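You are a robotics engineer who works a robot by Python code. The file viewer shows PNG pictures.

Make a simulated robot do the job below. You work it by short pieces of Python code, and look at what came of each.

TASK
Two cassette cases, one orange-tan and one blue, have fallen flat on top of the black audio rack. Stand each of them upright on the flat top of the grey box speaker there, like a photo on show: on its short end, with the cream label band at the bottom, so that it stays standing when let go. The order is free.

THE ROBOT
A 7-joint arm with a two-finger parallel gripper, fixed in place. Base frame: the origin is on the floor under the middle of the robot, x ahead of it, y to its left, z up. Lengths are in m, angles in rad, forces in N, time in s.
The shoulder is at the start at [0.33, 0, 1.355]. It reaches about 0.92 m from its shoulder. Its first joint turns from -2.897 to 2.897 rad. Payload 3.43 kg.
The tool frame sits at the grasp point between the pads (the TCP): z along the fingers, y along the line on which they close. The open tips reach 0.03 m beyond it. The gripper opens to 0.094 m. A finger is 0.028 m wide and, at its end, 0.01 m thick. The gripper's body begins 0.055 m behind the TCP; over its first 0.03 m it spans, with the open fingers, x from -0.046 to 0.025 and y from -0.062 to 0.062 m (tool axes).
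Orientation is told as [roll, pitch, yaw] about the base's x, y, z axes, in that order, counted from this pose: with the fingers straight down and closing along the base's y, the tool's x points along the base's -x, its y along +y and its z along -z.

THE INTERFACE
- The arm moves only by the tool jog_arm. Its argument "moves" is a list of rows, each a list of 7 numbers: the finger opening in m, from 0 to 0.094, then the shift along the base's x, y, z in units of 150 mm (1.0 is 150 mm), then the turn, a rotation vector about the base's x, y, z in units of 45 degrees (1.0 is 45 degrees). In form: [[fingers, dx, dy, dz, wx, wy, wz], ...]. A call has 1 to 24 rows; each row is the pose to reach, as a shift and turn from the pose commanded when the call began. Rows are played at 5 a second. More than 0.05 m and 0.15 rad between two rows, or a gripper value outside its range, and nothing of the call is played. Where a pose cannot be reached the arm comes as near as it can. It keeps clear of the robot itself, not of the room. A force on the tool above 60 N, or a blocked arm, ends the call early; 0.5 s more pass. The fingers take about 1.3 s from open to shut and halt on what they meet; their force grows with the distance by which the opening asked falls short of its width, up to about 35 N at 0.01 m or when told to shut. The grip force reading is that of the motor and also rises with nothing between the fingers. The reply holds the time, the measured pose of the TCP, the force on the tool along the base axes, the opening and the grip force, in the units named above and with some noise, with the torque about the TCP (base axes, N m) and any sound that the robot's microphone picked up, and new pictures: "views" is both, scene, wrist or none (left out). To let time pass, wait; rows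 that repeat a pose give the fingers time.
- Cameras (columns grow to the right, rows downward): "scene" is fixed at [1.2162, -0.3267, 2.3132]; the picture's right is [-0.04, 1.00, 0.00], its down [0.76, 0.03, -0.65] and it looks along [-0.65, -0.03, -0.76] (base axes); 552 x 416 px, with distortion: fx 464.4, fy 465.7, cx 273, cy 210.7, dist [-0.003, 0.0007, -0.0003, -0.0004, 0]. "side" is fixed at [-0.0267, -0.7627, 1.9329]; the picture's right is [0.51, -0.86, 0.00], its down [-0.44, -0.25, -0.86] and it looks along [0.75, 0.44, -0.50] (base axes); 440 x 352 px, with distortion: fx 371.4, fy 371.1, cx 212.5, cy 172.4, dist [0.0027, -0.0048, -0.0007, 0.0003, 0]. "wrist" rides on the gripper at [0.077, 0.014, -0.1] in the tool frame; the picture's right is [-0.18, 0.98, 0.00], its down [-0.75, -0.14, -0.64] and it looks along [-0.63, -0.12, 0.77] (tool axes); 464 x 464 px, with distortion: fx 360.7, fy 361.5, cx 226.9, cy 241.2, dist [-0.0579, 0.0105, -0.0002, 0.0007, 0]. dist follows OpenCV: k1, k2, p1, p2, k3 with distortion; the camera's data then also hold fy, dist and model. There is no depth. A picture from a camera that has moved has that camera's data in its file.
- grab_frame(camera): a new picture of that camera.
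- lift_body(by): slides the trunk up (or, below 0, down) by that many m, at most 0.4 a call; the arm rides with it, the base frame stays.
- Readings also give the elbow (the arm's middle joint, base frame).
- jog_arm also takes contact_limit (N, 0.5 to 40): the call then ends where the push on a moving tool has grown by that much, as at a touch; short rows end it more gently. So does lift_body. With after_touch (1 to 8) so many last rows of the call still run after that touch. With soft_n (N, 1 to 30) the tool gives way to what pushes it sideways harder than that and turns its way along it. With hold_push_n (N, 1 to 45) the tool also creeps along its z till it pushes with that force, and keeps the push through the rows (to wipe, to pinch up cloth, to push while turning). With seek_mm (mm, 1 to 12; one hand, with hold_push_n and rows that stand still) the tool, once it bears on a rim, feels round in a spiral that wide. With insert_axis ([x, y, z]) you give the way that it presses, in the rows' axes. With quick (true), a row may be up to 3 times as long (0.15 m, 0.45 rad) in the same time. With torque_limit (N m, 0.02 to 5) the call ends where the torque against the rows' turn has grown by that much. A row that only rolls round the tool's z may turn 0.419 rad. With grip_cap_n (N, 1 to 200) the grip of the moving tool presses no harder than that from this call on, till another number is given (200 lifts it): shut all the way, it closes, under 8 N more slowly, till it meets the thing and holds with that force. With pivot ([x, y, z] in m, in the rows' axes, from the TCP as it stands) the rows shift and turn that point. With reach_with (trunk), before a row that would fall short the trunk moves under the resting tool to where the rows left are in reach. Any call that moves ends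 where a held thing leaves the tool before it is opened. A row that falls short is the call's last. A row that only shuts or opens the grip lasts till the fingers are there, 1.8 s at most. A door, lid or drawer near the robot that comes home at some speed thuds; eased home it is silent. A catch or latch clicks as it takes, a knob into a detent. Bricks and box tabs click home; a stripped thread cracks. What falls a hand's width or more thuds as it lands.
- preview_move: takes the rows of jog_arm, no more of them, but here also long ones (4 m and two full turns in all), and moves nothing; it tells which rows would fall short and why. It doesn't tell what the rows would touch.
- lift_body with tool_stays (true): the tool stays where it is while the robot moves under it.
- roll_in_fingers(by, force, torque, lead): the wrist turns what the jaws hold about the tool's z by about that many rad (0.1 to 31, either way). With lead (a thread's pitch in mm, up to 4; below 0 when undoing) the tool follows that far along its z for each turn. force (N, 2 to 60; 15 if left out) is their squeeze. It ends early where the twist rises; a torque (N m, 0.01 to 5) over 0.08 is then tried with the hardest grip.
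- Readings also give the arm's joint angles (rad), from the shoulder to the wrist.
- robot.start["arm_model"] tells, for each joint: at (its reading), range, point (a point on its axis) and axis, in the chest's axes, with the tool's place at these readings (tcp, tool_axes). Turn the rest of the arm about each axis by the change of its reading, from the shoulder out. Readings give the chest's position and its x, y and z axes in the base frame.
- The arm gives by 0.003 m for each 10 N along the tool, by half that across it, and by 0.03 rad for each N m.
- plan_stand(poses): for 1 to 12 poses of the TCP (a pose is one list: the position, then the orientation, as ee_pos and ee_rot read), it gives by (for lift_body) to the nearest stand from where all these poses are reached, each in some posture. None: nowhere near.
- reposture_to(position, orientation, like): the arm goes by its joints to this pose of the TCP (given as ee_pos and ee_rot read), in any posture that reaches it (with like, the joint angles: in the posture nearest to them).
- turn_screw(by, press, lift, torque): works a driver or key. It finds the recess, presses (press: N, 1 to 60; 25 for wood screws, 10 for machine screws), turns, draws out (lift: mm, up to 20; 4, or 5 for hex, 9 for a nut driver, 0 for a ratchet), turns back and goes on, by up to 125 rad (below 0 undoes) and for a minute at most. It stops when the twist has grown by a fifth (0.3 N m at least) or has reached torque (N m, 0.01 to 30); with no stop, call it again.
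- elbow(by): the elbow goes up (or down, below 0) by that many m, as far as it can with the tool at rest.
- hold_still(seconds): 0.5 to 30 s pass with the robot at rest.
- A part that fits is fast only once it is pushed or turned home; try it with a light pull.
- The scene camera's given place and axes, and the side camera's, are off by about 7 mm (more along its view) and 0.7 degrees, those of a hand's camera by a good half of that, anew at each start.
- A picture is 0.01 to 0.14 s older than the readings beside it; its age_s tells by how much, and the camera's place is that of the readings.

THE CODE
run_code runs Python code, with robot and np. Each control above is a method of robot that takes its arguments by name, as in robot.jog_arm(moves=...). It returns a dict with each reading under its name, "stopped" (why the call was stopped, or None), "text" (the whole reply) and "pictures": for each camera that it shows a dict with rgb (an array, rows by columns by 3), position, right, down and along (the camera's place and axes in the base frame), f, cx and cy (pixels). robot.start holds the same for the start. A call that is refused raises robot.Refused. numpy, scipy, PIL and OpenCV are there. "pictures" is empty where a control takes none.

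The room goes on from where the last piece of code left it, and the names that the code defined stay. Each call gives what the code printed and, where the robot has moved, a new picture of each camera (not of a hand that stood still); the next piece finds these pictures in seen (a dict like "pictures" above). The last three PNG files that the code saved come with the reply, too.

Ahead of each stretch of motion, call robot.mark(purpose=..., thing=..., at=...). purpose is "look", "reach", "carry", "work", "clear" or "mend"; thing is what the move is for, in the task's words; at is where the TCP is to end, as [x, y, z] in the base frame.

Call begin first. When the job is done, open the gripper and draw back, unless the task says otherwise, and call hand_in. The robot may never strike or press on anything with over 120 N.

Request:
begin()

```text
The code runs in /workdir/runs/start0.
time_s: 0.0
ee_pos: [0.6989, 0.0996, 1.488]
ee_rot: [-0.002, 0.0, 0.001]
contact_force: [-0.1, 0.3, 1.0]
moment: [-0.05, 0.0, -0.02]
finger_gap: 0.0939
finger_force: 0.1
joint angles: [0.737, 2.063, -0.899, 1.911, 2.309, -1.937, 1.494]
elbow: [0.5848, -0.1912, 1.5519]
trunk travel left (down, up): [-0.55, 0.06]
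chest position: [0.33, 0.0005, 1.3546]
chest axes: [[1.0, 0.0, -0.0002], [0.0, 1.0, 0.0], [0.0002, 0.0, 1.0]]
at 0 s; pictures: scene, wrist, side
```

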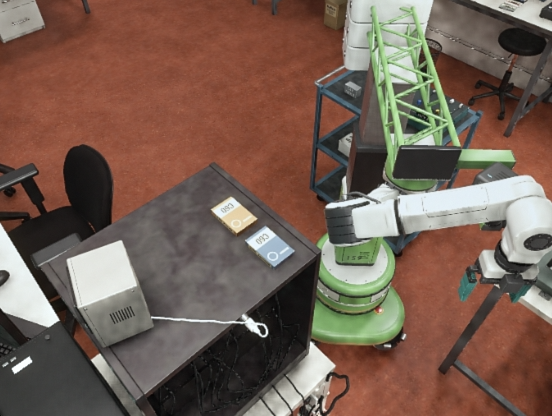

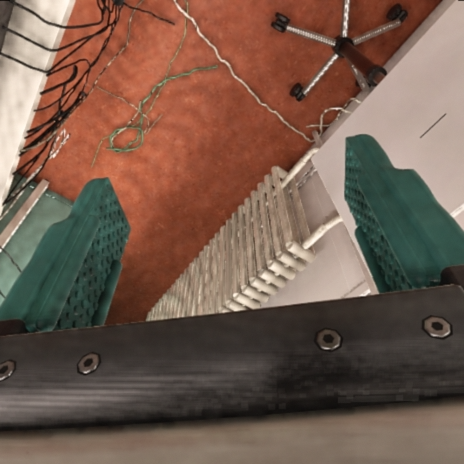

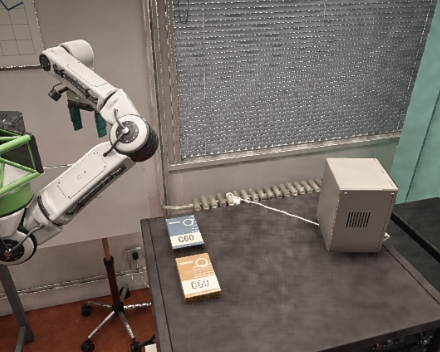

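```python
import cv2
from PIL import Image
print(robot.start.keys())
print(robot.start['text'])
print(robot.start['arm_model'])
for k,v in robot.start['pictures'].items():
    print(k,{a:(b if a!='rgb' else b.shape) for a,b in v.items()})
P0=robot.start['pictures']
def crop(p,box,s,name):
    im=Image.fromarray(p['rgb']).crop(box)
    im=im.resize((im.width*s,im.height*s),Image.BICUBIC)
    im.save(name)
crop(P0['scene'],(190,180,310,280),8,'a.png')
crop(P0['side'],(140,200,250,315),8,'b.png')
crop(P0['scene'],(40,220,180,370),6,'c.png')
```

```text
dict_keys(['stopped', 'text', 'time_s', 'ee_pos', 'ee_rot', 'contact_force', 'moment', 'finger_gap', 'finger_force', 'joint angles', 'elbow', 'trunk travel left (down, up)', 'chest position', 'chest axes', 'pictures', 'arm_model'])
time_s: 0.0
ee_pos: [0.6989, 0.0996, 1.488]
ee_rot: [-0.002, 0.0, 0.001]
contact_force: [-0.1, 0.3, 1.0]
moment: [-0.05, 0.0, -0.02]
finger_gap: 0.0939
finger_force: 0.1
joint angles: [0.737, 2.063, -0.899, 1.911, 2.309, -1.937, 1.494]
elbow: [0.5848, -0.1912, 1.5519]
trunk travel left (down, up): [-0.55, 0.06]
chest position: [0.33, 0.0005, 1.3546]
chest axes: [[1.0, 0.0, -0.0002], [0.0, 1.0, 0.0], [0.0002, 0.0, 1.0]]
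{'at': [0.73635, 2.06246, -0.89919, 1.91166, 2.30959, -1.93801, 1.4933], 'range': [[-2.86234, 2.86234], [-1.15192, 2.16421], [-2.56563, 2.56563], [0.03491, 2.56563], [-2.86234, 2.86234], [-2.00713, 2.00713], [-3.00197, 3.00197]], 'point': [[-0.0003, 0.0, 0.1003], [-0.0003, 0.0, 0.0003], [0.0724, -0.0659, 0.0528], [0.2536, -0.1905, 0.1961], [0.2881, -0.1037, 0.2575], [0.3686, 0.0995, 0.3378], [0.3686, 0.0995, 0.2678]], 'axis': [[0.0002, 0.0, -1.0], [-0.6717, -0.7409, -0.0001], [0.653, -0.5921, 0.4723], [-0.6919, -0.2128, 0.6899], [0.0719, 0.9305, 0.3592], [0.997, -0.0771, 0.0], [0.0, 0.0002, -1.0]], 'slides': [False, False, False, False, False, False, False], 'tcp': [0.3686, 0.0995, 0.1328], 'tool_axes': [[-1.0, -0.0003, 0.0], [-0.0003, 1.0, 0.0002], [0.0, 0.0002, -1.0]]}
scene {'position': array([ 1.2162, -0.3267,  2.3132]), 'right': array([-0.0432,  0.9991,  0.    ]), 'down': array([ 0.7574,  0.0327, -0.6521]), 'along': array([-0.6515, -0.0281, -0.7581]), 'f': 464.4, 'cx': 273.0, 'cy': 210.7, 'fy': 465.7, 'dist': array([-0.003 ,  0.0007, -0.0003, -0.0004,  0.    ]), 'model': 'radial', 'age_s': 0.1, 'rgb': (416, 552, 3)}
wrist {'position': array([0.6217, 0.1142, 1.5865]), 'right': array([1.823e-01, 9.833e-01, 7.000e-04]), 'down': array([ 0.7541, -0.1403,  0.6417]), 'along': array([ 0.631 , -0.1164, -0.7669]), 'f': 360.7, 'cx': 226.9, 'cy': 241.2, 'fy': 361.5, 'dist': array([-0.0579,  0.0105, -0.0002,  0.0007,  0.    ]), 'model': 'radial', 'age_s': 0.037, 'rgb': (464, 464, 3)}
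side {'position': array([-0.0267, -0.7627,  1.9329]), 'right': array([ 0.5055, -0.8628,  0.    ]), 'down': array([-0.4351, -0.2549, -0.8635]), 'along': array([ 0.7451,  0.4365, -0.5043]), 'f': 371.4, 'cx': 212.5, 'cy': 172.4, 'fy': 371.1, 'dist': array([ 0.0027, -0.0048, -0.0007,  0.0003,  0.    ]), 'model': 'radial', 'age_s': 0.064, 'rgb': (352, 440, 3)}
at 0 s; pictures: a.png, b.png, c.png
```

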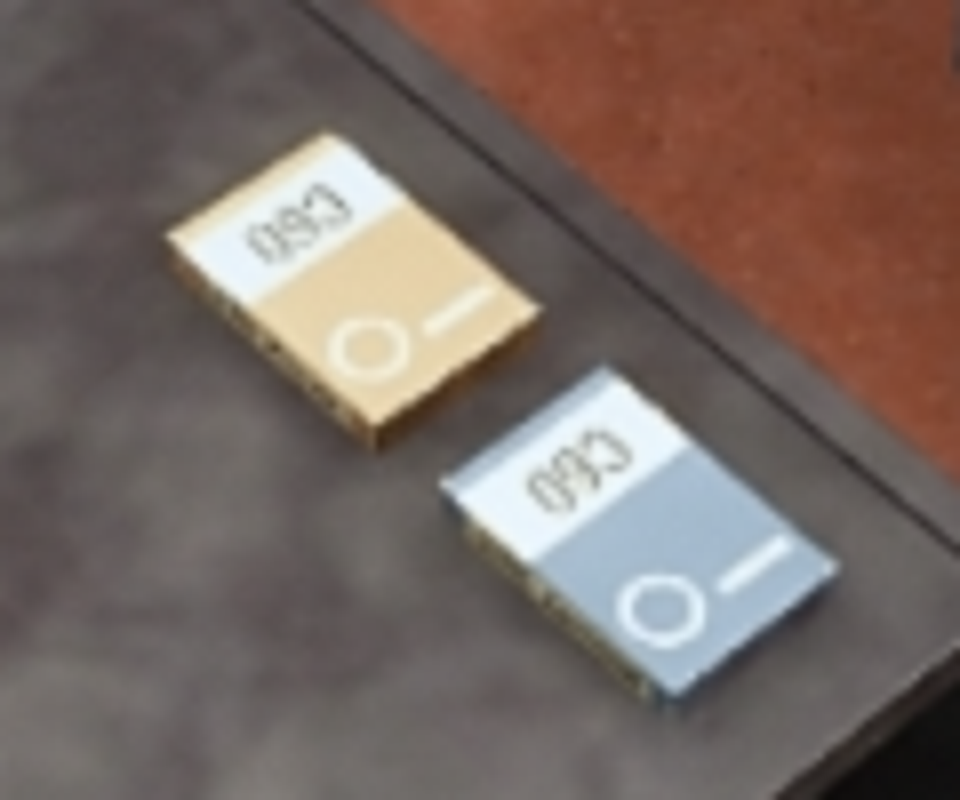

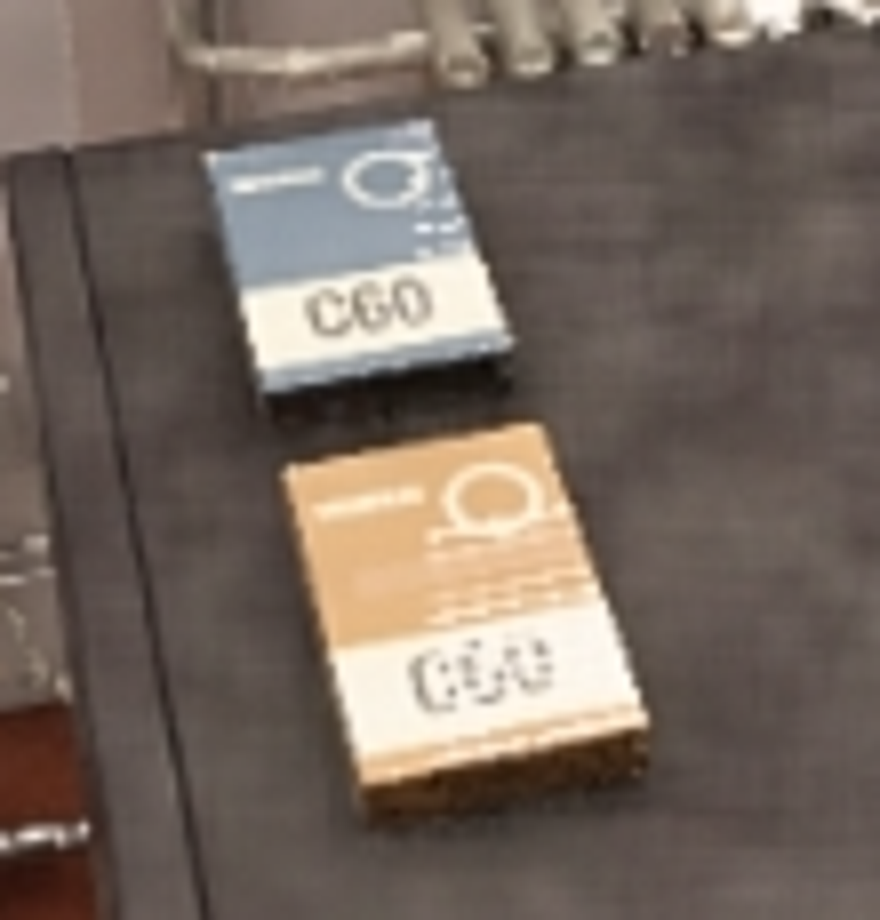

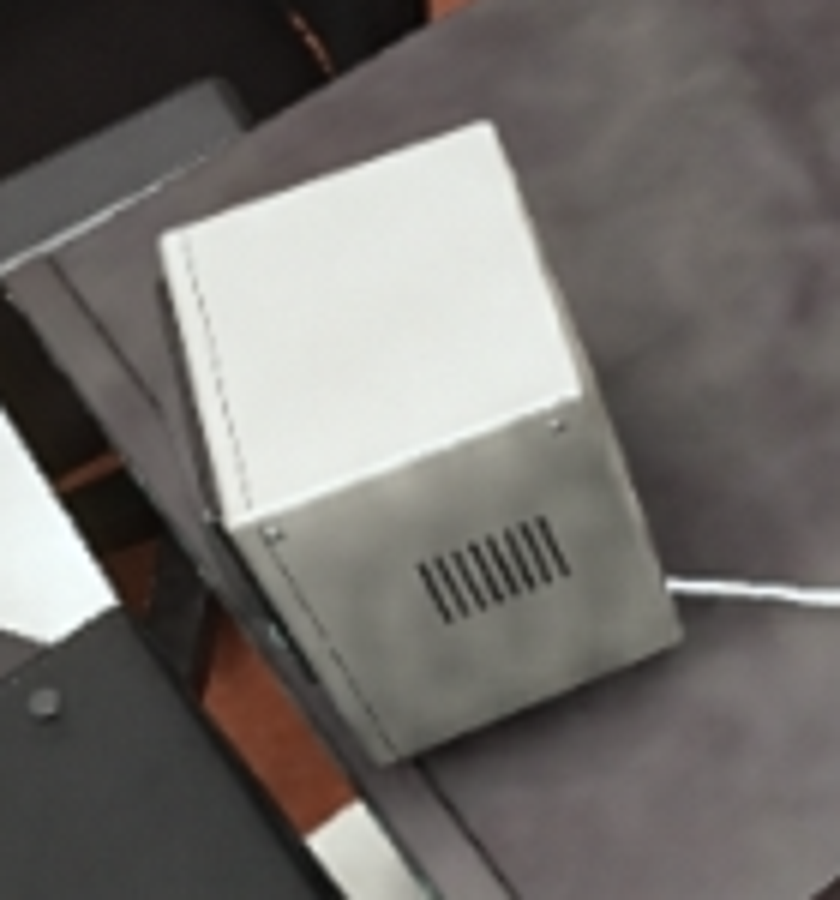

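```python
def avg(cam,n=6):
    L=[robot.grab_frame(camera=cam)['pictures'][cam] for i in range(n)]
    p=dict(L[0]); p['rgb']=np.mean([l['rgb'].astype(float) for l in L],0).round().astype(np.uint8); return p
S=avg('scene'); D=avg('side')
crop(D,(300,140,420,270),8,'a.png')
crop(S,(0,130,380,416),3,'b.png')
crop(D,(0,0,440,352),3,'c.png')
```

```text
at 0 s; pictures: a.png, b.png, c.png
```

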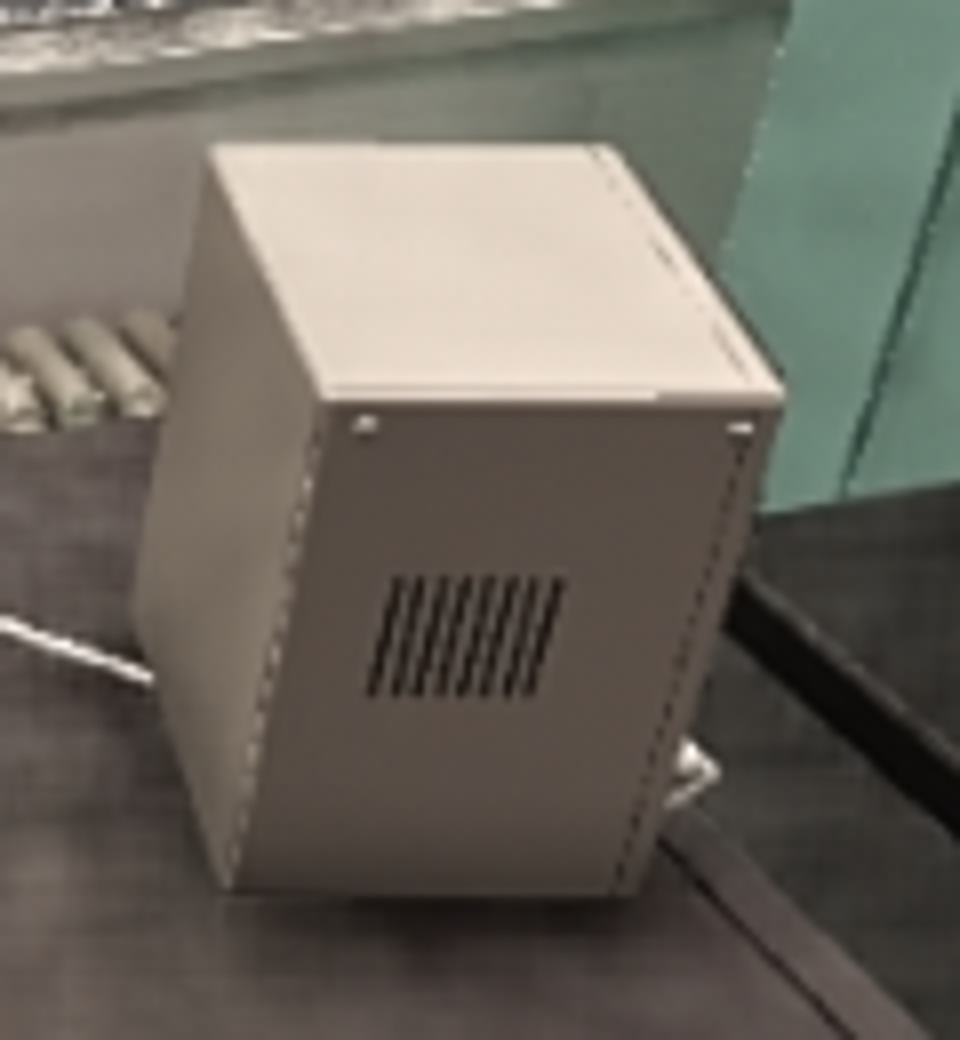

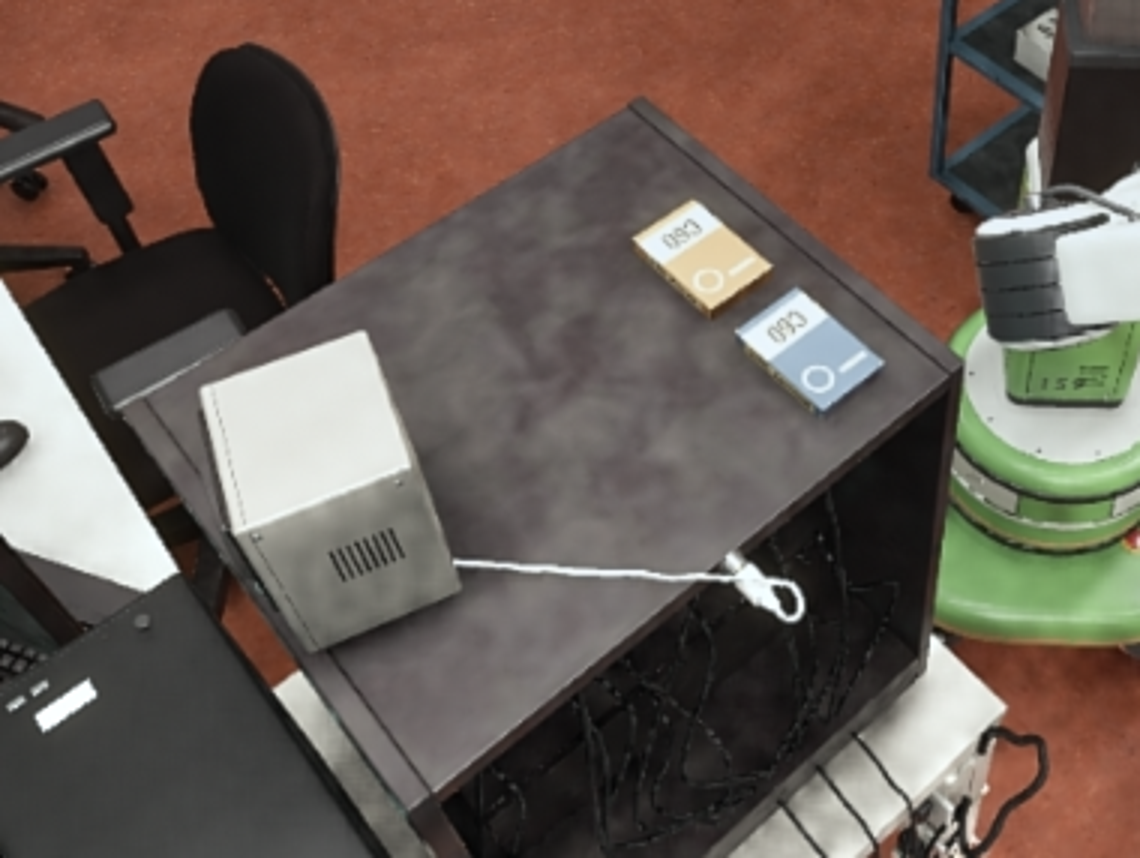

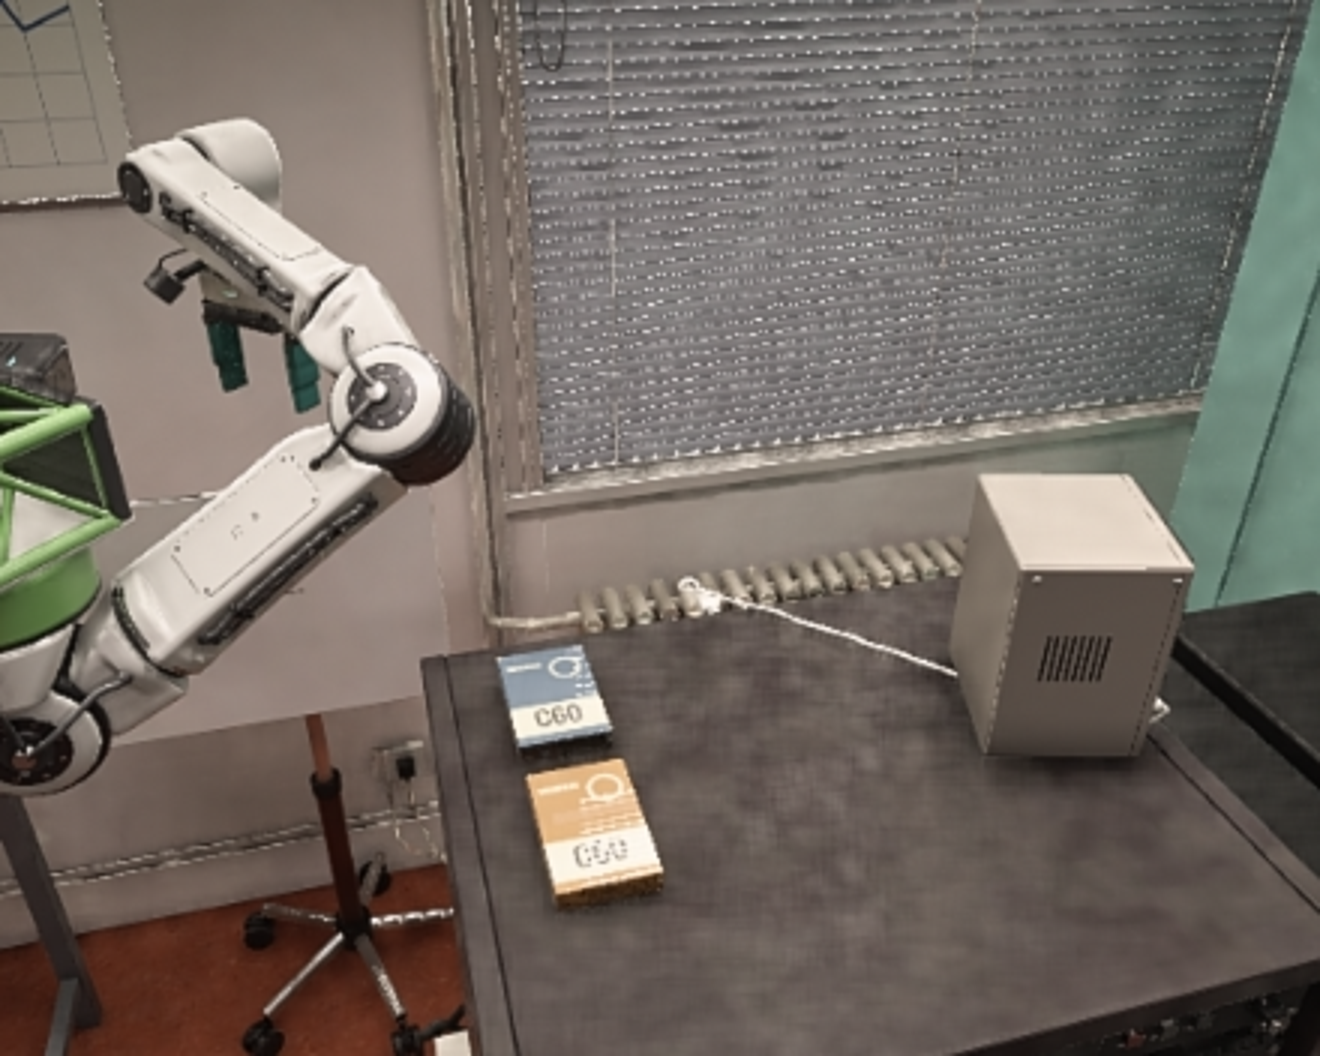

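```python
from scipy.spatial.transform import Rotation as Rot
from scipy.optimize import least_squares
np.set_printoptions(precision=4,suppress=True,linewidth=150)
def Kof(p): return np.array([[p['f'],0,p['cx']],[0,p['fy'],p['cy']],[0,0,1.]])
def Rof(p): return np.array([p['right'],p['down'],p['along']])
def ray(p,uv):
    n=cv2.undistortPoints(np.array([[uv]],float),Kof(p),np.array(p['dist']))[0,0]
    d=Rof(p).T@np.array([n[0],n[1],1]); return np.array(p['position']),d/np.linalg.norm(d)
def proj(p,X):
    X=np.atleast_2d(X).astype(float); c=(X-p['position'])@Rof(p).T
    return cv2.projectPoints(c,np.zeros(3),np.zeros(3),Kof(p),np.array(p['dist']))[0][:,0]
def tri(*obs):
    A=np.zeros((3,3));b=np.zeros(3);rs=[ray(*o) for o in obs]
    for o,d in rs:
        M=np.eye(3)-np.outer(d,d);A+=M;b+=M@o
    X=np.linalg.solve(A,b)
    return X,[np.linalg.norm(np.cross(X-o,d)) for o,d in rs]
def onz(p,uv,z):
    o,d=ray(p,uv); return o+d*(z-o[2])/d[2]
def c2(pt,o,s): return (pt[0]/s+o[0]-.5,pt[1]/s+o[1]-.5)
obs={}
for n,a,b in [('oA',(328,132),(360,785)),('oB',(166,236),(648,720)),('oC',(374,428),(542,424)),('oD',(543,310),(284,468)),
 ('bA',(606,366),(263,392)),('bB',(441,485),(514,346)),('bC',(672,698),(430,120)),('bD',(840,568),(207,155))]:
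    obs[n]=(c2(a,(190,180),8),c2(b,(140,200),8))
for n,a,b in [('s1',(490,120),(322,398)),('s2',(160,236),(785,398)),('s3',(230,528),(610,146)),('s4',(582,395),(210,146)),('s4b',(684,636),(132,620))]:
    obs[n]=(c2(a,(40,220),6),c2(b,(300,140),8))
obs['r1']=(c2((962,366),(0,130),3),c2((421,659),(0,0),3))
X={}
for n,(a,b) in obs.items():
    X[n],e=tri((S,a),(D,b)); print(n,X[n],np.round(e,4))
for g in ['o','b']:
    print([round(np.linalg.norm(X[g+a]-X[g+b]),4) for a,b in ['AB','BC','CD','DA']])
print([round(np.linalg.norm(X['s'+a]-X['s'+b]),4) for a,b in ['12','23','34','41']])
```

```text
oA [ 0.3639 -0.4767  1.379 ] [0.0032 0.0032]
oB [ 0.4143 -0.5255  1.3802] [0.003 0.003]
oC [ 0.4906 -0.4494  1.3787] [0.0026 0.0026]
oD [ 0.4404 -0.3993  1.3797] [0.002 0.002]
bA [ 0.4623 -0.3772  1.3791] [0.0023 0.0023]
bB [ 0.5129 -0.4265  1.3794] [0.0022 0.0022]
bC [ 0.5891 -0.35    1.3793] [0.0028 0.0028]
bD [ 0.5394 -0.3007  1.3796] [0.0022 0.0022]
s1 [ 0.638  -0.6694  1.5317] [0.0025 0.0025]
s2 [ 0.6931 -0.7681  1.5334] [0.002 0.002]
s3 [ 0.803  -0.7076  1.5373] [0.002 0.002]
s4 [ 0.7493 -0.6096  1.5354] [0.0024 0.0024]
s4b [ 0.7491 -0.6103  1.3676] [0.0016 0.0016]
r1 [ 0.5248 -0.2337  1.3613] [0.0045 0.0045]
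[np.float64(0.0702), np.float64(0.1078), np.float64(0.0709), np.float64(0.1089)]
[np.float64(0.0707), np.float64(0.108), np.float64(0.0699), np.float64(0.1086)]
[np.float64(0.1131), np.float64(0.1255), np.float64(0.1118), np.float64(0.1264)]
at 0 s; pictures: none, as the robot has not moved
```

```python
AM=robot.start['arm_model']
R0=np.diag([-1.,1,-1])
def Rtool(rpy): return Rot.from_euler('xyz',rpy).as_matrix()@R0
def rpy_of(R): return Rot.from_matrix(R@R0.T).as_euler('xyz')
def fk(q,chest=np.array([0.33,0.0005,1.3546])):
    R=np.eye(3);t=np.zeros(3);pts=[];axs=[]
    for i in range(7):
        p=np.array(AM['point'][i]);a=np.array(AM['axis'][i]);a=a/np.linalg.norm(a)
        pts.append(R@p+t+chest);axs.append(R@a)
        Ri=Rot.from_rotvec(a*(q[i]-AM['at'][i])).as_matrix()
        t=t+R@(p-Ri@p);R=R@Ri
    return R@np.array(AM['tcp'])+t+chest,R@np.array(AM['tool_axes']).T,np.array(pts),np.array(axs)
Z=np.array([0,0,1.])
def unit(v): return np.array(v,float)/np.linalg.norm(v)
def Rpick(u,th):
    z=np.sin(th)*u-np.cos(th)*Z; x=-(np.cos(th)*u+np.sin(th)*Z); return np.array([x,np.cross(z,x),z]).T
def Rplace(e,th):
    z=-np.sin(th)*Z+np.cos(th)*e; x=np.cos(th)*Z+np.sin(th)*e; return np.array([x,np.cross(z,x),z]).T
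def row(p0,Ra,p,R,g): return [float(g)]+list(map(float,(p-p0)/0.15))+list(map(float,Rot.from_matrix(R@Ra.T).as_rotvec()/(np.pi/4)))
u=unit([-1,-1,0]); e1=unit([0.487,-0.873,0]); e2=np.cross(Z,e1)
cb=np.mean([X['b'+k] for k in 'ABCD'],0); co=np.mean([X['o'+k] for k in 'ABCD'],0); cs=np.mean([X['s'+k] for k in '1234'],0)
print(cb,co,cs)
p0=np.array(robot.start['ee_pos']);Ra=Rtool(robot.start['ee_rot'])
for thd in [10,20]:
    th=np.radians(thd)
    Rb=Rpick(u,th);Rp=Rplace(e1,th)
    pb=cb+[0,0,0.018]-0.015*u; pp=cs+Z*0.07
    W=[(pb+Z*0.1,Rb),(pb,Rb),(pb+Z*0.12,Rb),(pp-0.08*e1+Z*0.05,Rp),(pp+Z*0.03,Rp),(pp,Rp)]
    r=robot.preview_move(moves=[row(p0,Ra,p,R,0.094) for p,R in W]);print(thd,r)
    print(robot.plan_stand(poses=[list(map(float,p))+list(map(float,rpy_of(R))) for p,R in W]))
Wp=avg('wrist',3);crop(Wp,(0,100,464,360),3,'a.png')
```

```text
[ 0.5259 -0.3636  1.3793] [ 0.4273 -0.4627  1.3794] [ 0.7209 -0.6887  1.5344]
10 {'stopped': None, 'text': "would fall short: row 1, 3, 4, 5, 6 (row 1: the arm would meet the robot's body; short by 0.125 m and 0.611 rad; another posture of the arm reaches the last pose; with reach_with the robot looks for a place from which the rows are in reach)", 'would fall short': "row 1, 3, 4, 5, 6 (row 1: the arm would meet the robot's body; short by 0.125 m and 0.611 rad; another posture of the arm reaches the last pose; with reach_with the robot looks for a place from which the rows are in reach)", 'pictures': {}}
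{'stopped': None, 'text': 'by: 0.0', 'by': 0.0, 'pictures': {}}
20 {'stopped': None, 'text': "would fall short: row 1, 2, 3, 4, 5, 6 (row 1: the arm would meet the robot's body; short by 0.309 m and 1.518 rad; another posture of the arm reaches the last pose; with reach_with the robot looks for a place from which the rows are in reach)", 'would fall short': "row 1, 2, 3, 4, 5, 6 (row 1: the arm would meet the robot's body; short by 0.309 m and 1.518 rad; another posture of the arm reaches the last pose; with reach_with the robot looks for a place from which the rows are in reach)", 'pictures': {}}
{'stopped': None, 'text': 'by: None', 'by': None, 'pictures': {}}
at 0 s; pictures: scene, wrist, side, a.png
```

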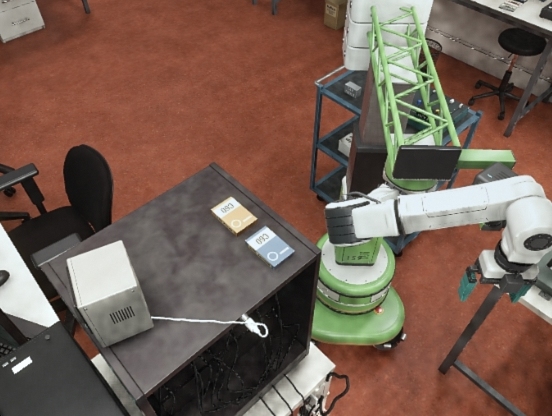

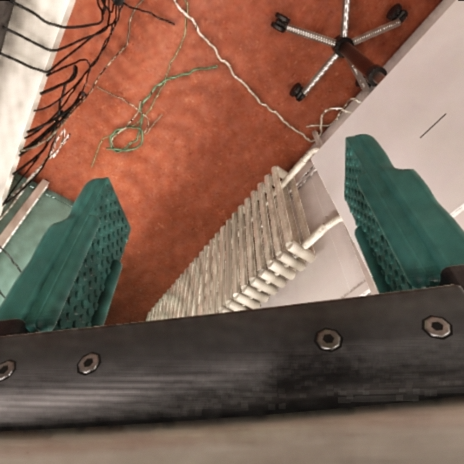

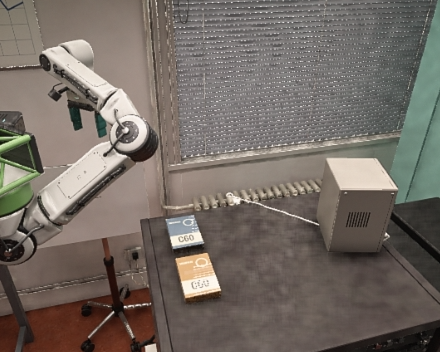

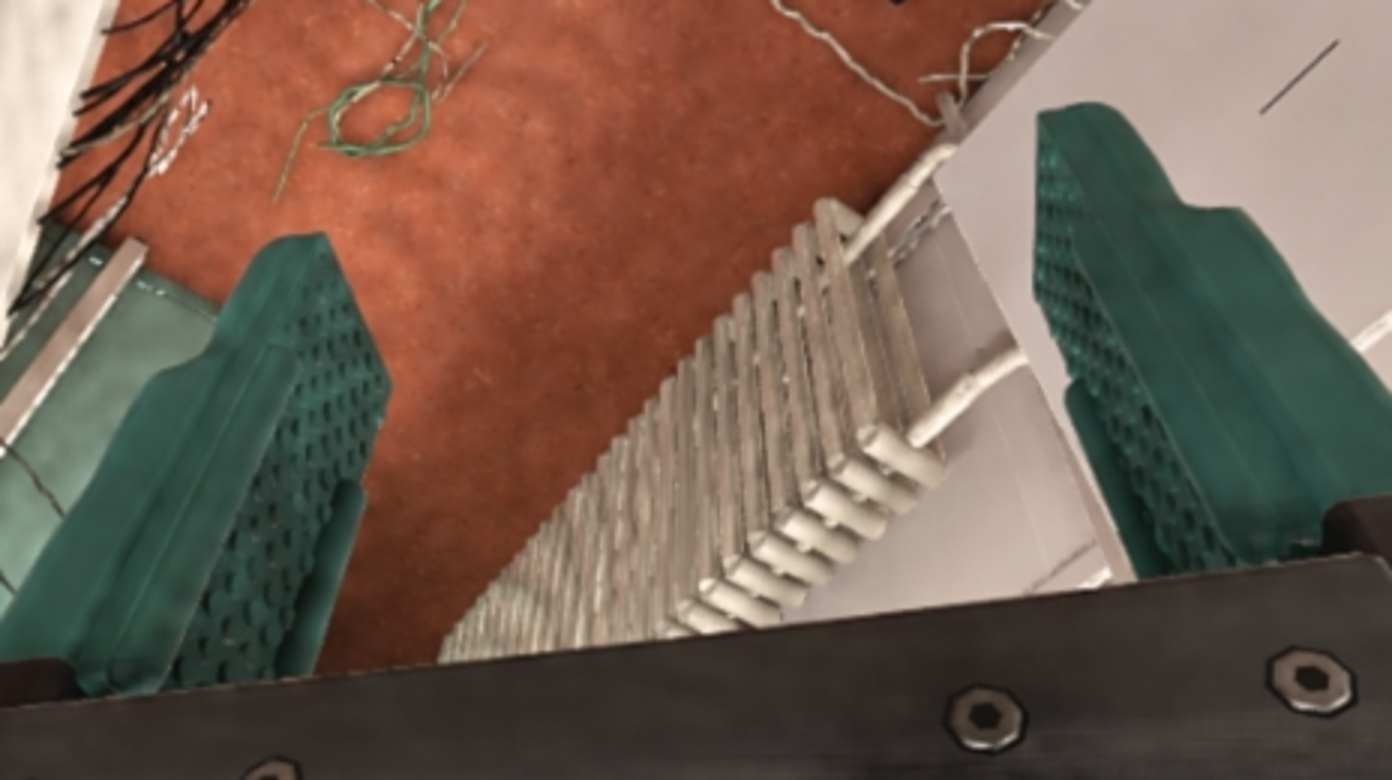

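```python
RNG=np.array(AM['range']); q0=np.array(robot.start['joint angles'])
CH=np.array([0.33,0.0005,1.3546])
def jac(q,ch):
    p,R,pts,axs=fk(q,ch); return p,R,pts,np.vstack([np.cross(axs,p-pts).T,axs.T])
def ik(p,R,q,ch=CH,it=60,clip=True):
    q=q.copy()
    for i in range(it):
        pp,RR,pts,J=jac(q,ch)
        e=np.r_[p-pp,Rot.from_matrix(R@RR.T).as_rotvec()]
        if np.linalg.norm(e)<1e-5:break
        W=np.diag([1,1,1,.3,.3,.3]);Jw=W@J
        dq=Jw.T@np.linalg.solve(Jw@Jw.T+1e-4*np.eye(6),W@e)
        q+=dq*min(1,0.3/np.abs(dq).max())
        if clip:q=np.clip(q,RNG[:,0],RNG[:,1])
    return q,np.linalg.norm(e),pts
rng=np.random.default_rng(0)
def sols(p,R,ch=CH,n=80):
    out=[]
    for i in range(n):
        q,e,pts=ik(p,R,rng.uniform(RNG[:,0],RNG[:,1]),ch)
        if e<1e-3: out.append((q,pts[3]))
    return out
def show(name,p,R,ch=CH,n=60,zmin=1.42):
    s=[x for x in sols(p,R,ch,n) if x[1][2]>zmin]; s.sort(key=lambda x:(np.sign(x[0][5]),x[0][2]))
    print(name,len(s))
    for q,el in s[::max(1,len(s)//8)]: print('  ',np.round(q,2),np.round(el,3))
th=np.radians(10)
Fl=np.diag([-1.,-1,1])
show('blue',pb,Rpick(u,th)); show('orange',co+[0,0,0.018]-0.015*u,Rpick(u,th)); show('place',pp,Rplace(e1,th))
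crop(S,(300,0,552,330),4,'a.png')
```

```text
blue 22
   [ 2.05  2.16 -1.2   2.08  2.15 -1.7   2.49] [ 0.222 -0.282  1.574]
   [ 2.05  2.16 -1.2   2.08  2.15 -1.7   2.49] [ 0.222 -0.282  1.574]
   [ 1.93  1.87 -1.03  2.09  2.04 -2.01  2.66] [ 0.238 -0.337  1.484]
   [ 0.1   1.75  1.06  1.71 -1.92 -1.88  0.41] [ 0.687 -0.068  1.438]
   [-0.1   2.16  1.43  1.75 -2.29 -1.45  0.66] [ 0.637 -0.006  1.567]
   [ 1.97  2.05 -1.31  1.71 -1.19  1.84 -0.96] [ 0.238 -0.312  1.536]
   [ 1.9   1.9  -1.17  1.71 -1.31  2.01 -0.9 ] [ 0.25  -0.338  1.489]
   [ 1.9   1.9  -1.17  1.71 -1.31  2.01 -0.9 ] [ 0.25  -0.338  1.489]
   [ 1.9   1.9  -1.17  1.71 -1.31  2.01 -0.9 ] [ 0.25  -0.338  1.489]
   [-0.09  2.03  1.11  2.07  0.91  1.54 -2.93] [ 0.657 -0.005  1.534]
   [-0.14  2.16  1.18  2.06  0.82  1.42 -2.83] [0.631 0.007 1.574]
orange 12
   [ 0.51  1.7   1.02  1.54 -1.74 -1.95  0.21] [ 0.633 -0.207  1.421]
   [ 0.4   1.9   1.26  1.56 -1.96 -1.71  0.28] [ 0.635 -0.168  1.486]
   [ 0.38  1.94  1.3   1.56 -2.01 -1.66  0.3 ] [ 0.633 -0.161  1.499]
   [ 0.34  2.08  1.44  1.57 -2.15 -1.52  0.38] [ 0.62  -0.141  1.54 ]
   [ 0.32  2.16  1.52  1.58 -2.23 -1.45  0.43] [ 0.61  -0.132  1.562]
   [ 0.32  2.16  1.52  1.59 -2.24 -1.44  0.43] [ 0.609 -0.131  1.564]
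   [ 2.22  2.16 -1.49  1.56 -1.15  1.67 -1.41] [ 0.176 -0.267  1.565]
   [ 2.22  2.16 -1.49  1.56 -1.15  1.67 -1.41] [ 0.176 -0.267  1.565]
   [ 2.2   2.09 -1.41  1.55 -1.22  1.75 -1.38] [ 0.172 -0.28   1.544]
   [ 2.12  1.86 -1.18  1.54 -1.45  2.01 -1.31] [ 0.177 -0.318  1.476]
   [ 2.12  1.86 -1.18  1.54 -1.45  2.01 -1.31] [ 0.177 -0.318  1.476]
   [ 2.12  1.86 -1.18  1.54 -1.45  2.01 -1.31] [ 0.177 -0.318  1.476]
place 12
   [ 1.6   2.16 -1.83  1.19  0.97 -0.6  -1.84] [ 0.356 -0.314  1.554]
   [ 0.64  1.79  0.8   0.83 -0.74 -0.93  2.82] [ 0.6   -0.234  1.459]
   [ 0.57  1.94  1.18  0.79 -1.05 -0.79  2.69] [ 0.598 -0.213  1.502]
   [ 0.56  2.    1.32  0.77 -1.17 -0.73  2.66] [ 0.594 -0.207  1.516]
   [ 0.56  2.15  1.71  0.76 -1.52 -0.57  2.61] [ 0.577 -0.197  1.552]
   [ 1.55  2.05 -1.46  0.77 -1.87  0.69  0.54] [ 0.373 -0.325  1.531]
   [ 1.45  1.77 -0.76  0.84 -2.46  0.96  0.32] [ 0.397 -0.352  1.455]
   [ 0.67  1.7   0.99  1.12  2.58  1.02 -0.7 ] [ 0.597 -0.25   1.424]
   [ 0.65  1.71  1.02  1.12  2.56  1.01 -0.72] [ 0.6   -0.247  1.427]
   [ 0.61  1.77  1.13  1.14  2.5   0.96 -0.8 ] [ 0.606 -0.234  1.442]
   [ 0.5   2.14  1.78  1.19  2.18  0.61 -1.25] [ 0.591 -0.184  1.547]
   [ 0.5   2.16  1.82  1.19  2.17  0.59 -1.28] [ 0.588 -0.182  1.553]
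at 0 s; pictures: a.png
```

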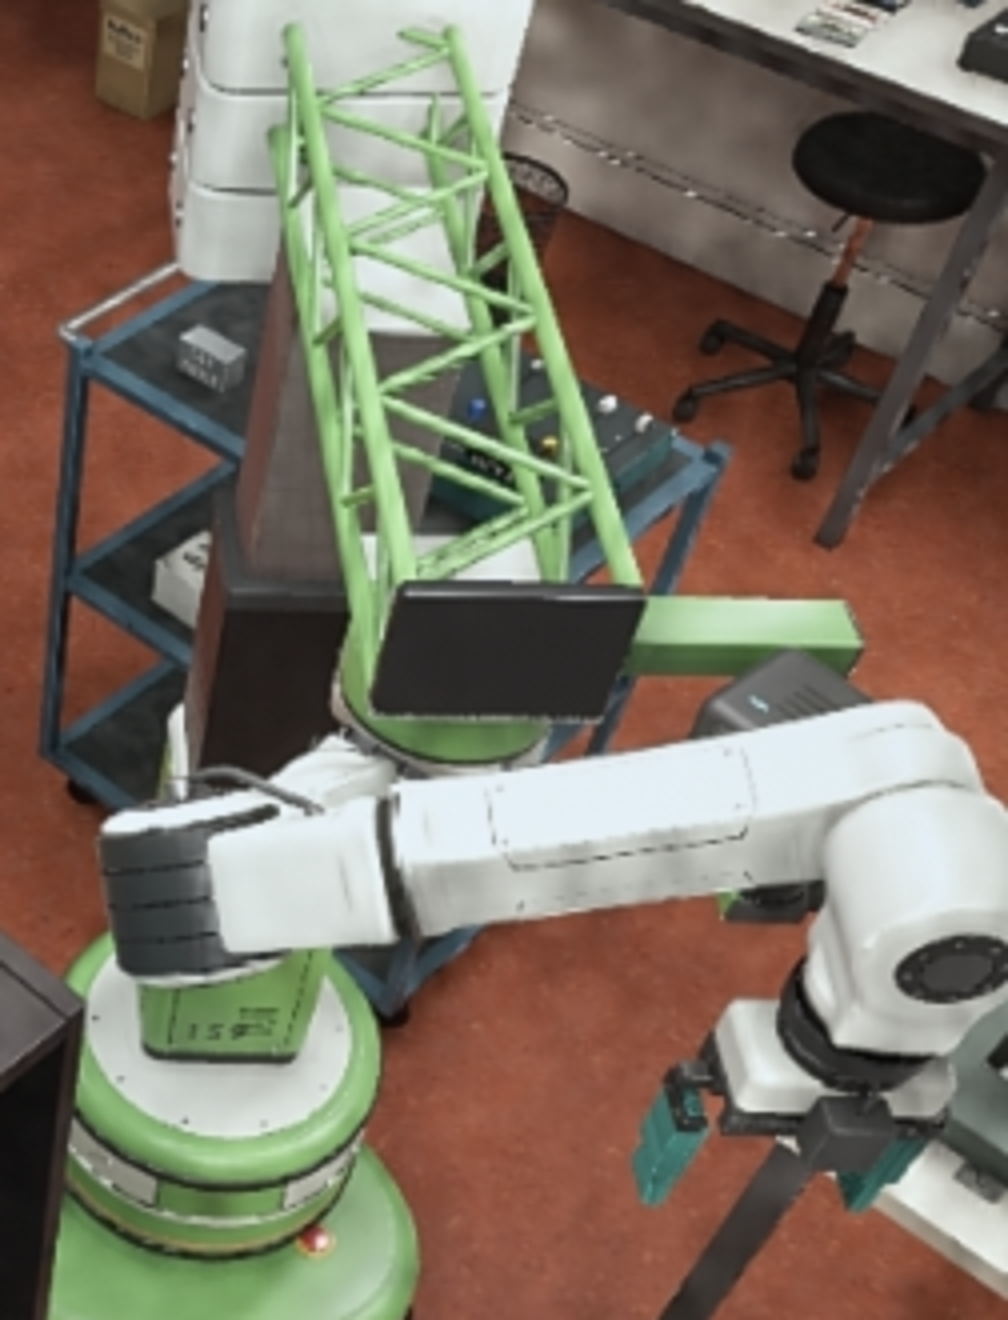

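```python
def RA(u,th): return Rpick(u,th)@Fl
def RB(e,th): return Rplace(e,th)@Fl
def slerp(Ra,Rb,s): return Rot.from_rotvec(s*Rot.from_matrix(Rb@Ra.T).as_rotvec()).as_matrix()@Ra
def bez(P,s):
    P=[np.array(p,float) for p in P]
    while len(P)>1:P=[a*(1-s)+b*s for a,b in zip(P[:-1],P[1:])]
    return P[0]
def seg(P,Ra,Rb,n): return [(bez(P,s),slerp(Ra,Rb,s)) for s in np.linspace(0,1,n+1)[1:]]
def simq(W,q,ch=CH,pr=True):
    for p,R in W:
        q,e,pts=ik(p,R,q,ch)
        if pr:print(np.round(p,3),np.round(q,2),np.round(pts[3],3),round(e,4))
    return q
for thd in [0,10,20]:
    th=np.radians(thd)
    Rb=RA(u,th);Rp=RB(e1,th)
    pb=cb+[0,0,0.018]-0.012*u; pp=cs+Z*0.066-0.0*e1
    pre=pb+Z*0.085
    W=seg([p0,[0.72,-0.22,1.49],pre],Ra,Rb,6)+[(pb,Rb)]+[(pb+Z*0.06,Rb)]+seg([pb+Z*0.06,pb+Z*0.2+e1*0.06,pp-0.12*e1+Z*0.06,pp+Z*0.03],Rb,Rp,8)+[(pp,Rp)]
    print(thd,robot.preview_move(moves=[row(p0,Ra,p,R,0.094) for p,R in W])['text'])
    if thd==10: simq(W,q0)
```

```text
0 every row is in reach
10 would fall short: row 5, 6 (row 5: the arm would meet the robot's body; short by 0.074 m and 0.14 rad; another posture of the arm reaches the last pose; with reach_with the robot looks for a place from which the rows are in reach)
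[ 0.7   -0.002  1.488] [ 0.98  2.02 -0.85  1.92  2.33 -2.01  1.16] [ 0.534 -0.252  1.539] 0.0
[ 0.69  -0.093  1.488] [ 1.23  2.05 -0.89  1.91  2.34 -2.01  0.76] [ 0.465 -0.288  1.548] 0.0
[ 0.668 -0.174  1.488] [ 1.43  2.08 -0.93  1.89  2.32 -2.01  0.38] [ 0.402 -0.305  1.557] 0.0
[ 0.635 -0.245  1.486] [ 1.62  2.11 -0.97  1.87  2.28 -2.01  0.02] [ 0.346 -0.309  1.562] 0.0
[ 0.591 -0.305  1.485] [ 1.79  2.11 -0.99  1.87  2.23 -2.01 -0.31] [ 0.294 -0.307  1.563] 0.0
[ 0.534 -0.355  1.482] [ 1.96  2.1  -1.    1.89  2.17 -2.01 -0.63] [ 0.241 -0.299  1.559] 0.0
[ 0.534 -0.355  1.397] [ 1.99  1.98 -1.1   2.09  2.07 -1.88 -0.55] [ 0.226 -0.318  1.519] 0.0
[ 0.534 -0.355  1.457] [ 1.97  2.07 -1.02  1.95  2.15 -1.97 -0.61] [ 0.236 -0.304  1.548] 0.0
[ 0.548 -0.38   1.506] [ 1.99  2.09 -0.96  1.82  2.11 -1.89 -0.52] [ 0.23  -0.297  1.557] 0.0
[ 0.568 -0.415  1.548] [ 1.98  2.1  -0.94  1.69  2.02 -1.78 -0.42] [ 0.234 -0.296  1.561] 0.0
[ 0.591 -0.456  1.582] [ 1.95  2.1  -0.95  1.58  1.91 -1.64 -0.31] [ 0.244 -0.298  1.561] 0.0
[ 0.617 -0.502  1.608] [ 1.9   2.09 -0.99  1.49  1.77 -1.48 -0.17] [ 0.258 -0.305  1.557] 0.0
[ 0.644 -0.551  1.626] [ 1.84  2.07 -1.06  1.42  1.61 -1.29  0.02] [ 0.276 -0.313  1.55 ] 0.0
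[ 0.671 -0.6    1.636] [ 1.77  2.05 -1.16  1.35  1.41 -1.1   0.26] [ 0.3   -0.323  1.539] 0.0
[ 0.697 -0.646  1.637] [ 1.67  2.01 -1.28  1.24  1.15 -0.95  0.58] [ 0.333 -0.333  1.523] 0.0
[ 0.721 -0.689  1.63 ] [ 1.54  1.95 -1.38  1.08  0.84 -0.85  0.93] [ 0.379 -0.341  1.497] 0.0
[ 0.721 -0.689  1.6  ] [ 1.57  1.9  -1.39  1.17  0.76 -0.85  1.  ] [ 0.365 -0.349  1.48 ] 0.0
20 would fall short: row 2, 3, 4, 5, 6, 7, 8, 9 (row 2: the arm would meet the robot's body; short by 0.004 m and 0.0 rad; another posture of the arm reaches the last pose; with reach_with the robot looks for a place from which the rows are in reach)
at 0 s; pictures: scene, wrist, side
```

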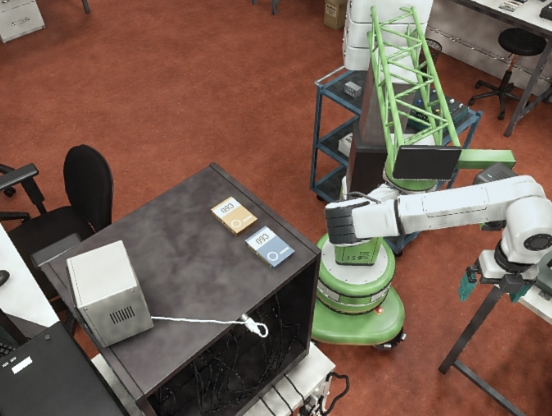

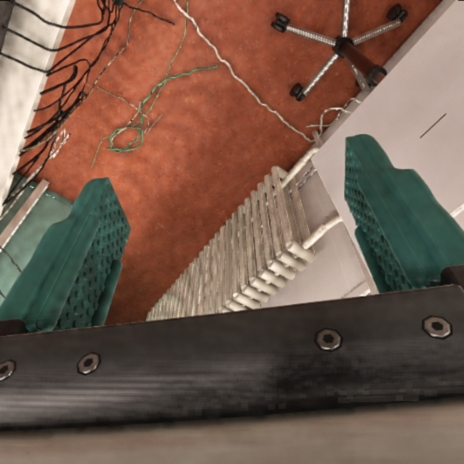

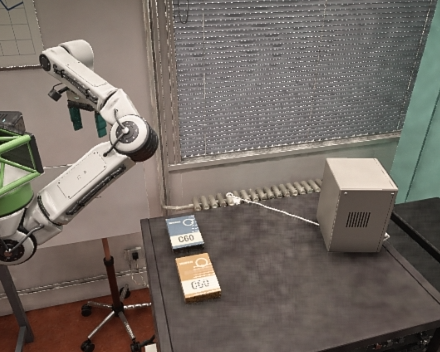

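```python
cur={'p':p0.copy(),'R':Ra.copy()}
def ease(n,a=0.25):
    t=np.linspace(0,1,2001); v=np.minimum(1,np.minimum(t,1-t)/a+0.12); s=np.cumsum(v); s=(s-s[0])/(s[-1]-s[0])
    return np.interp(np.linspace(0,1,n+1)[1:],t,s)
def timed(dense,step=0.042,rstep=0.13,nmin=2):
    # dense: list of (p,R), starting at the present pose
    P=np.array([d[0] for d in dense]); Rs=Rot.from_matrix(np.array([d[1] for d in dense]))
    dl=np.linalg.norm(np.diff(P,axis=0),axis=1)/step; dr=(Rs[1:]*Rs[:-1].inv()).magnitude()/rstep
    c=np.r_[0,np.cumsum(np.maximum(np.maximum(dl,dr),1e-9))]
    n=max(nmin,int(np.ceil(c[-1]*1.25)))
    out=[]
    for s in ease(n):
        f=np.interp(s*c[-1],c,np.arange(len(c))); i=min(int(f),len(c)-2); w=f-i
        out.append((P[i]*(1-w)+P[i+1]*w,slerp(dense[i][1],dense[i+1][1],w)))
    return out
def rows_of(W,g):
    G=g if hasattr(g,'__len__') else [g]*len(W)
    return [row(cur['p'],cur['R'],p,R,gg) for (p,R),gg in zip(W,G)]
def go(W,g,**k):
    r=robot.jog_arm(moves=rows_of(W,g),**k)
    if r['stopped']: cur['p']=np.array(r['ee_pos']);cur['R']=Rtool(r['ee_rot'])
    else: cur['p']=W[-1][0].copy();cur['R']=W[-1][1].copy()
    print(r['text']); return r
def axis_of(g): 
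    v=X[g+'A']+X[g+'B']-X[g+'C']-X[g+'D']; v[2]=0; return unit(v)
ub=axis_of('b');uo=axis_of('o');print(ub,uo)
print('cable loop',tri((S,c2((790,600),(0,130),3)),(D,c2((690,587),(0,0),3))))
Rb=RA(ub,0); pre=cb-0.010*ub; pre[2]=1.455
dense=[(cur['p'],cur['R'])]+seg([p0,[0.71,-0.2,1.49],pre+Z*0.03,pre],Ra,Rb,100)
W=timed(dense);print(len(W))
pv=robot.preview_move(moves=rows_of(W,0.094));print(pv['text'])
if pv['text'].startswith('every'):
    robot.mark(purpose='reach',thing='blue cassette case',at=[float(v) for v in pre])
    r=go(W,0.094)
```

```text
[-0.708  -0.7062  0.    ] [-0.7058 -0.7085  0.    ]
cable loop (array([ 0.742 , -0.3687,  1.3554]), [np.float64(0.0011958132816219486), np.float64(0.001195813281621812)])
16
every row is in reach
time_s: 3.8
ee_pos: [0.5346, -0.3573, 1.4543]
ee_rot: [0.005, -0.002, 0.782]
contact_force: [0.9, -0.3, 0.2]
moment: [0.01, -0.05, 0.01]
finger_gap: 0.0939
finger_force: 0.0
joint angles: [1.96, 1.929, -0.93, 1.918, 2.182, -1.991, -0.569]
elbow: [0.2297, -0.3268, 1.5048]
joints allow a turn about the tool's z of: [0.698, -2.443]
trunk travel left (down, up): [-0.55, 0.06]
chest position: [0.3298, 0.0004, 1.355]
chest axes: [[1.0, -0.0001, -0.0001], [0.0001, 1.0, 0.0001], [0.0001, -0.0001, 1.0]]
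at 4 s; pictures: scene, wrist, side
```

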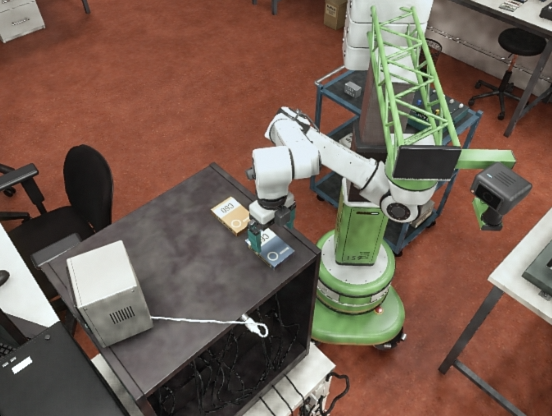

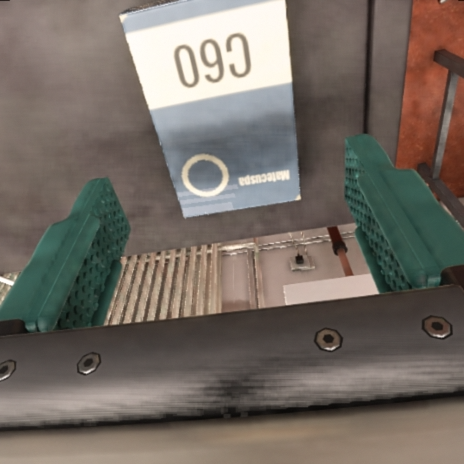

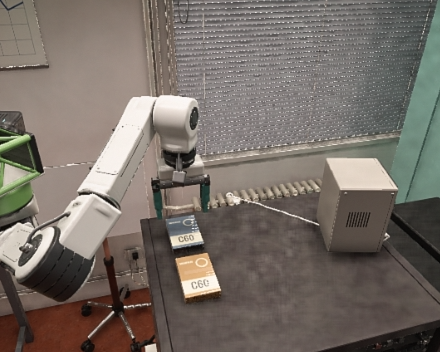

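```python
W1=avg('wrist',4);S1=avg('scene');D1=avg('side'); r1=r
print({k:v for k,v in W1.items() if k!='rgb'})
crop(W1,(80,0,400,260),4,'a.png');crop(S1,(230,190,310,275),12,'b.png');crop(D1,(140,160,230,260),10,'c.png')
```

```text
{'position': array([ 0.4698, -0.4016,  1.5541]), 'right': array([-0.5611,  0.8278,  0.0049]), 'down': array([0.6352, 0.4266, 0.6438]), 'along': array([ 0.5308,  0.3643, -0.7651]), 'f': 360.7, 'cx': 226.9, 'cy': 241.2, 'fy': 361.5, 'dist': array([-0.0579,  0.0105, -0.0002,  0.0007,  0.    ]), 'model': 'radial', 'age_s': 0.027}
at 4 s; pictures: a.png, b.png, c.png
```

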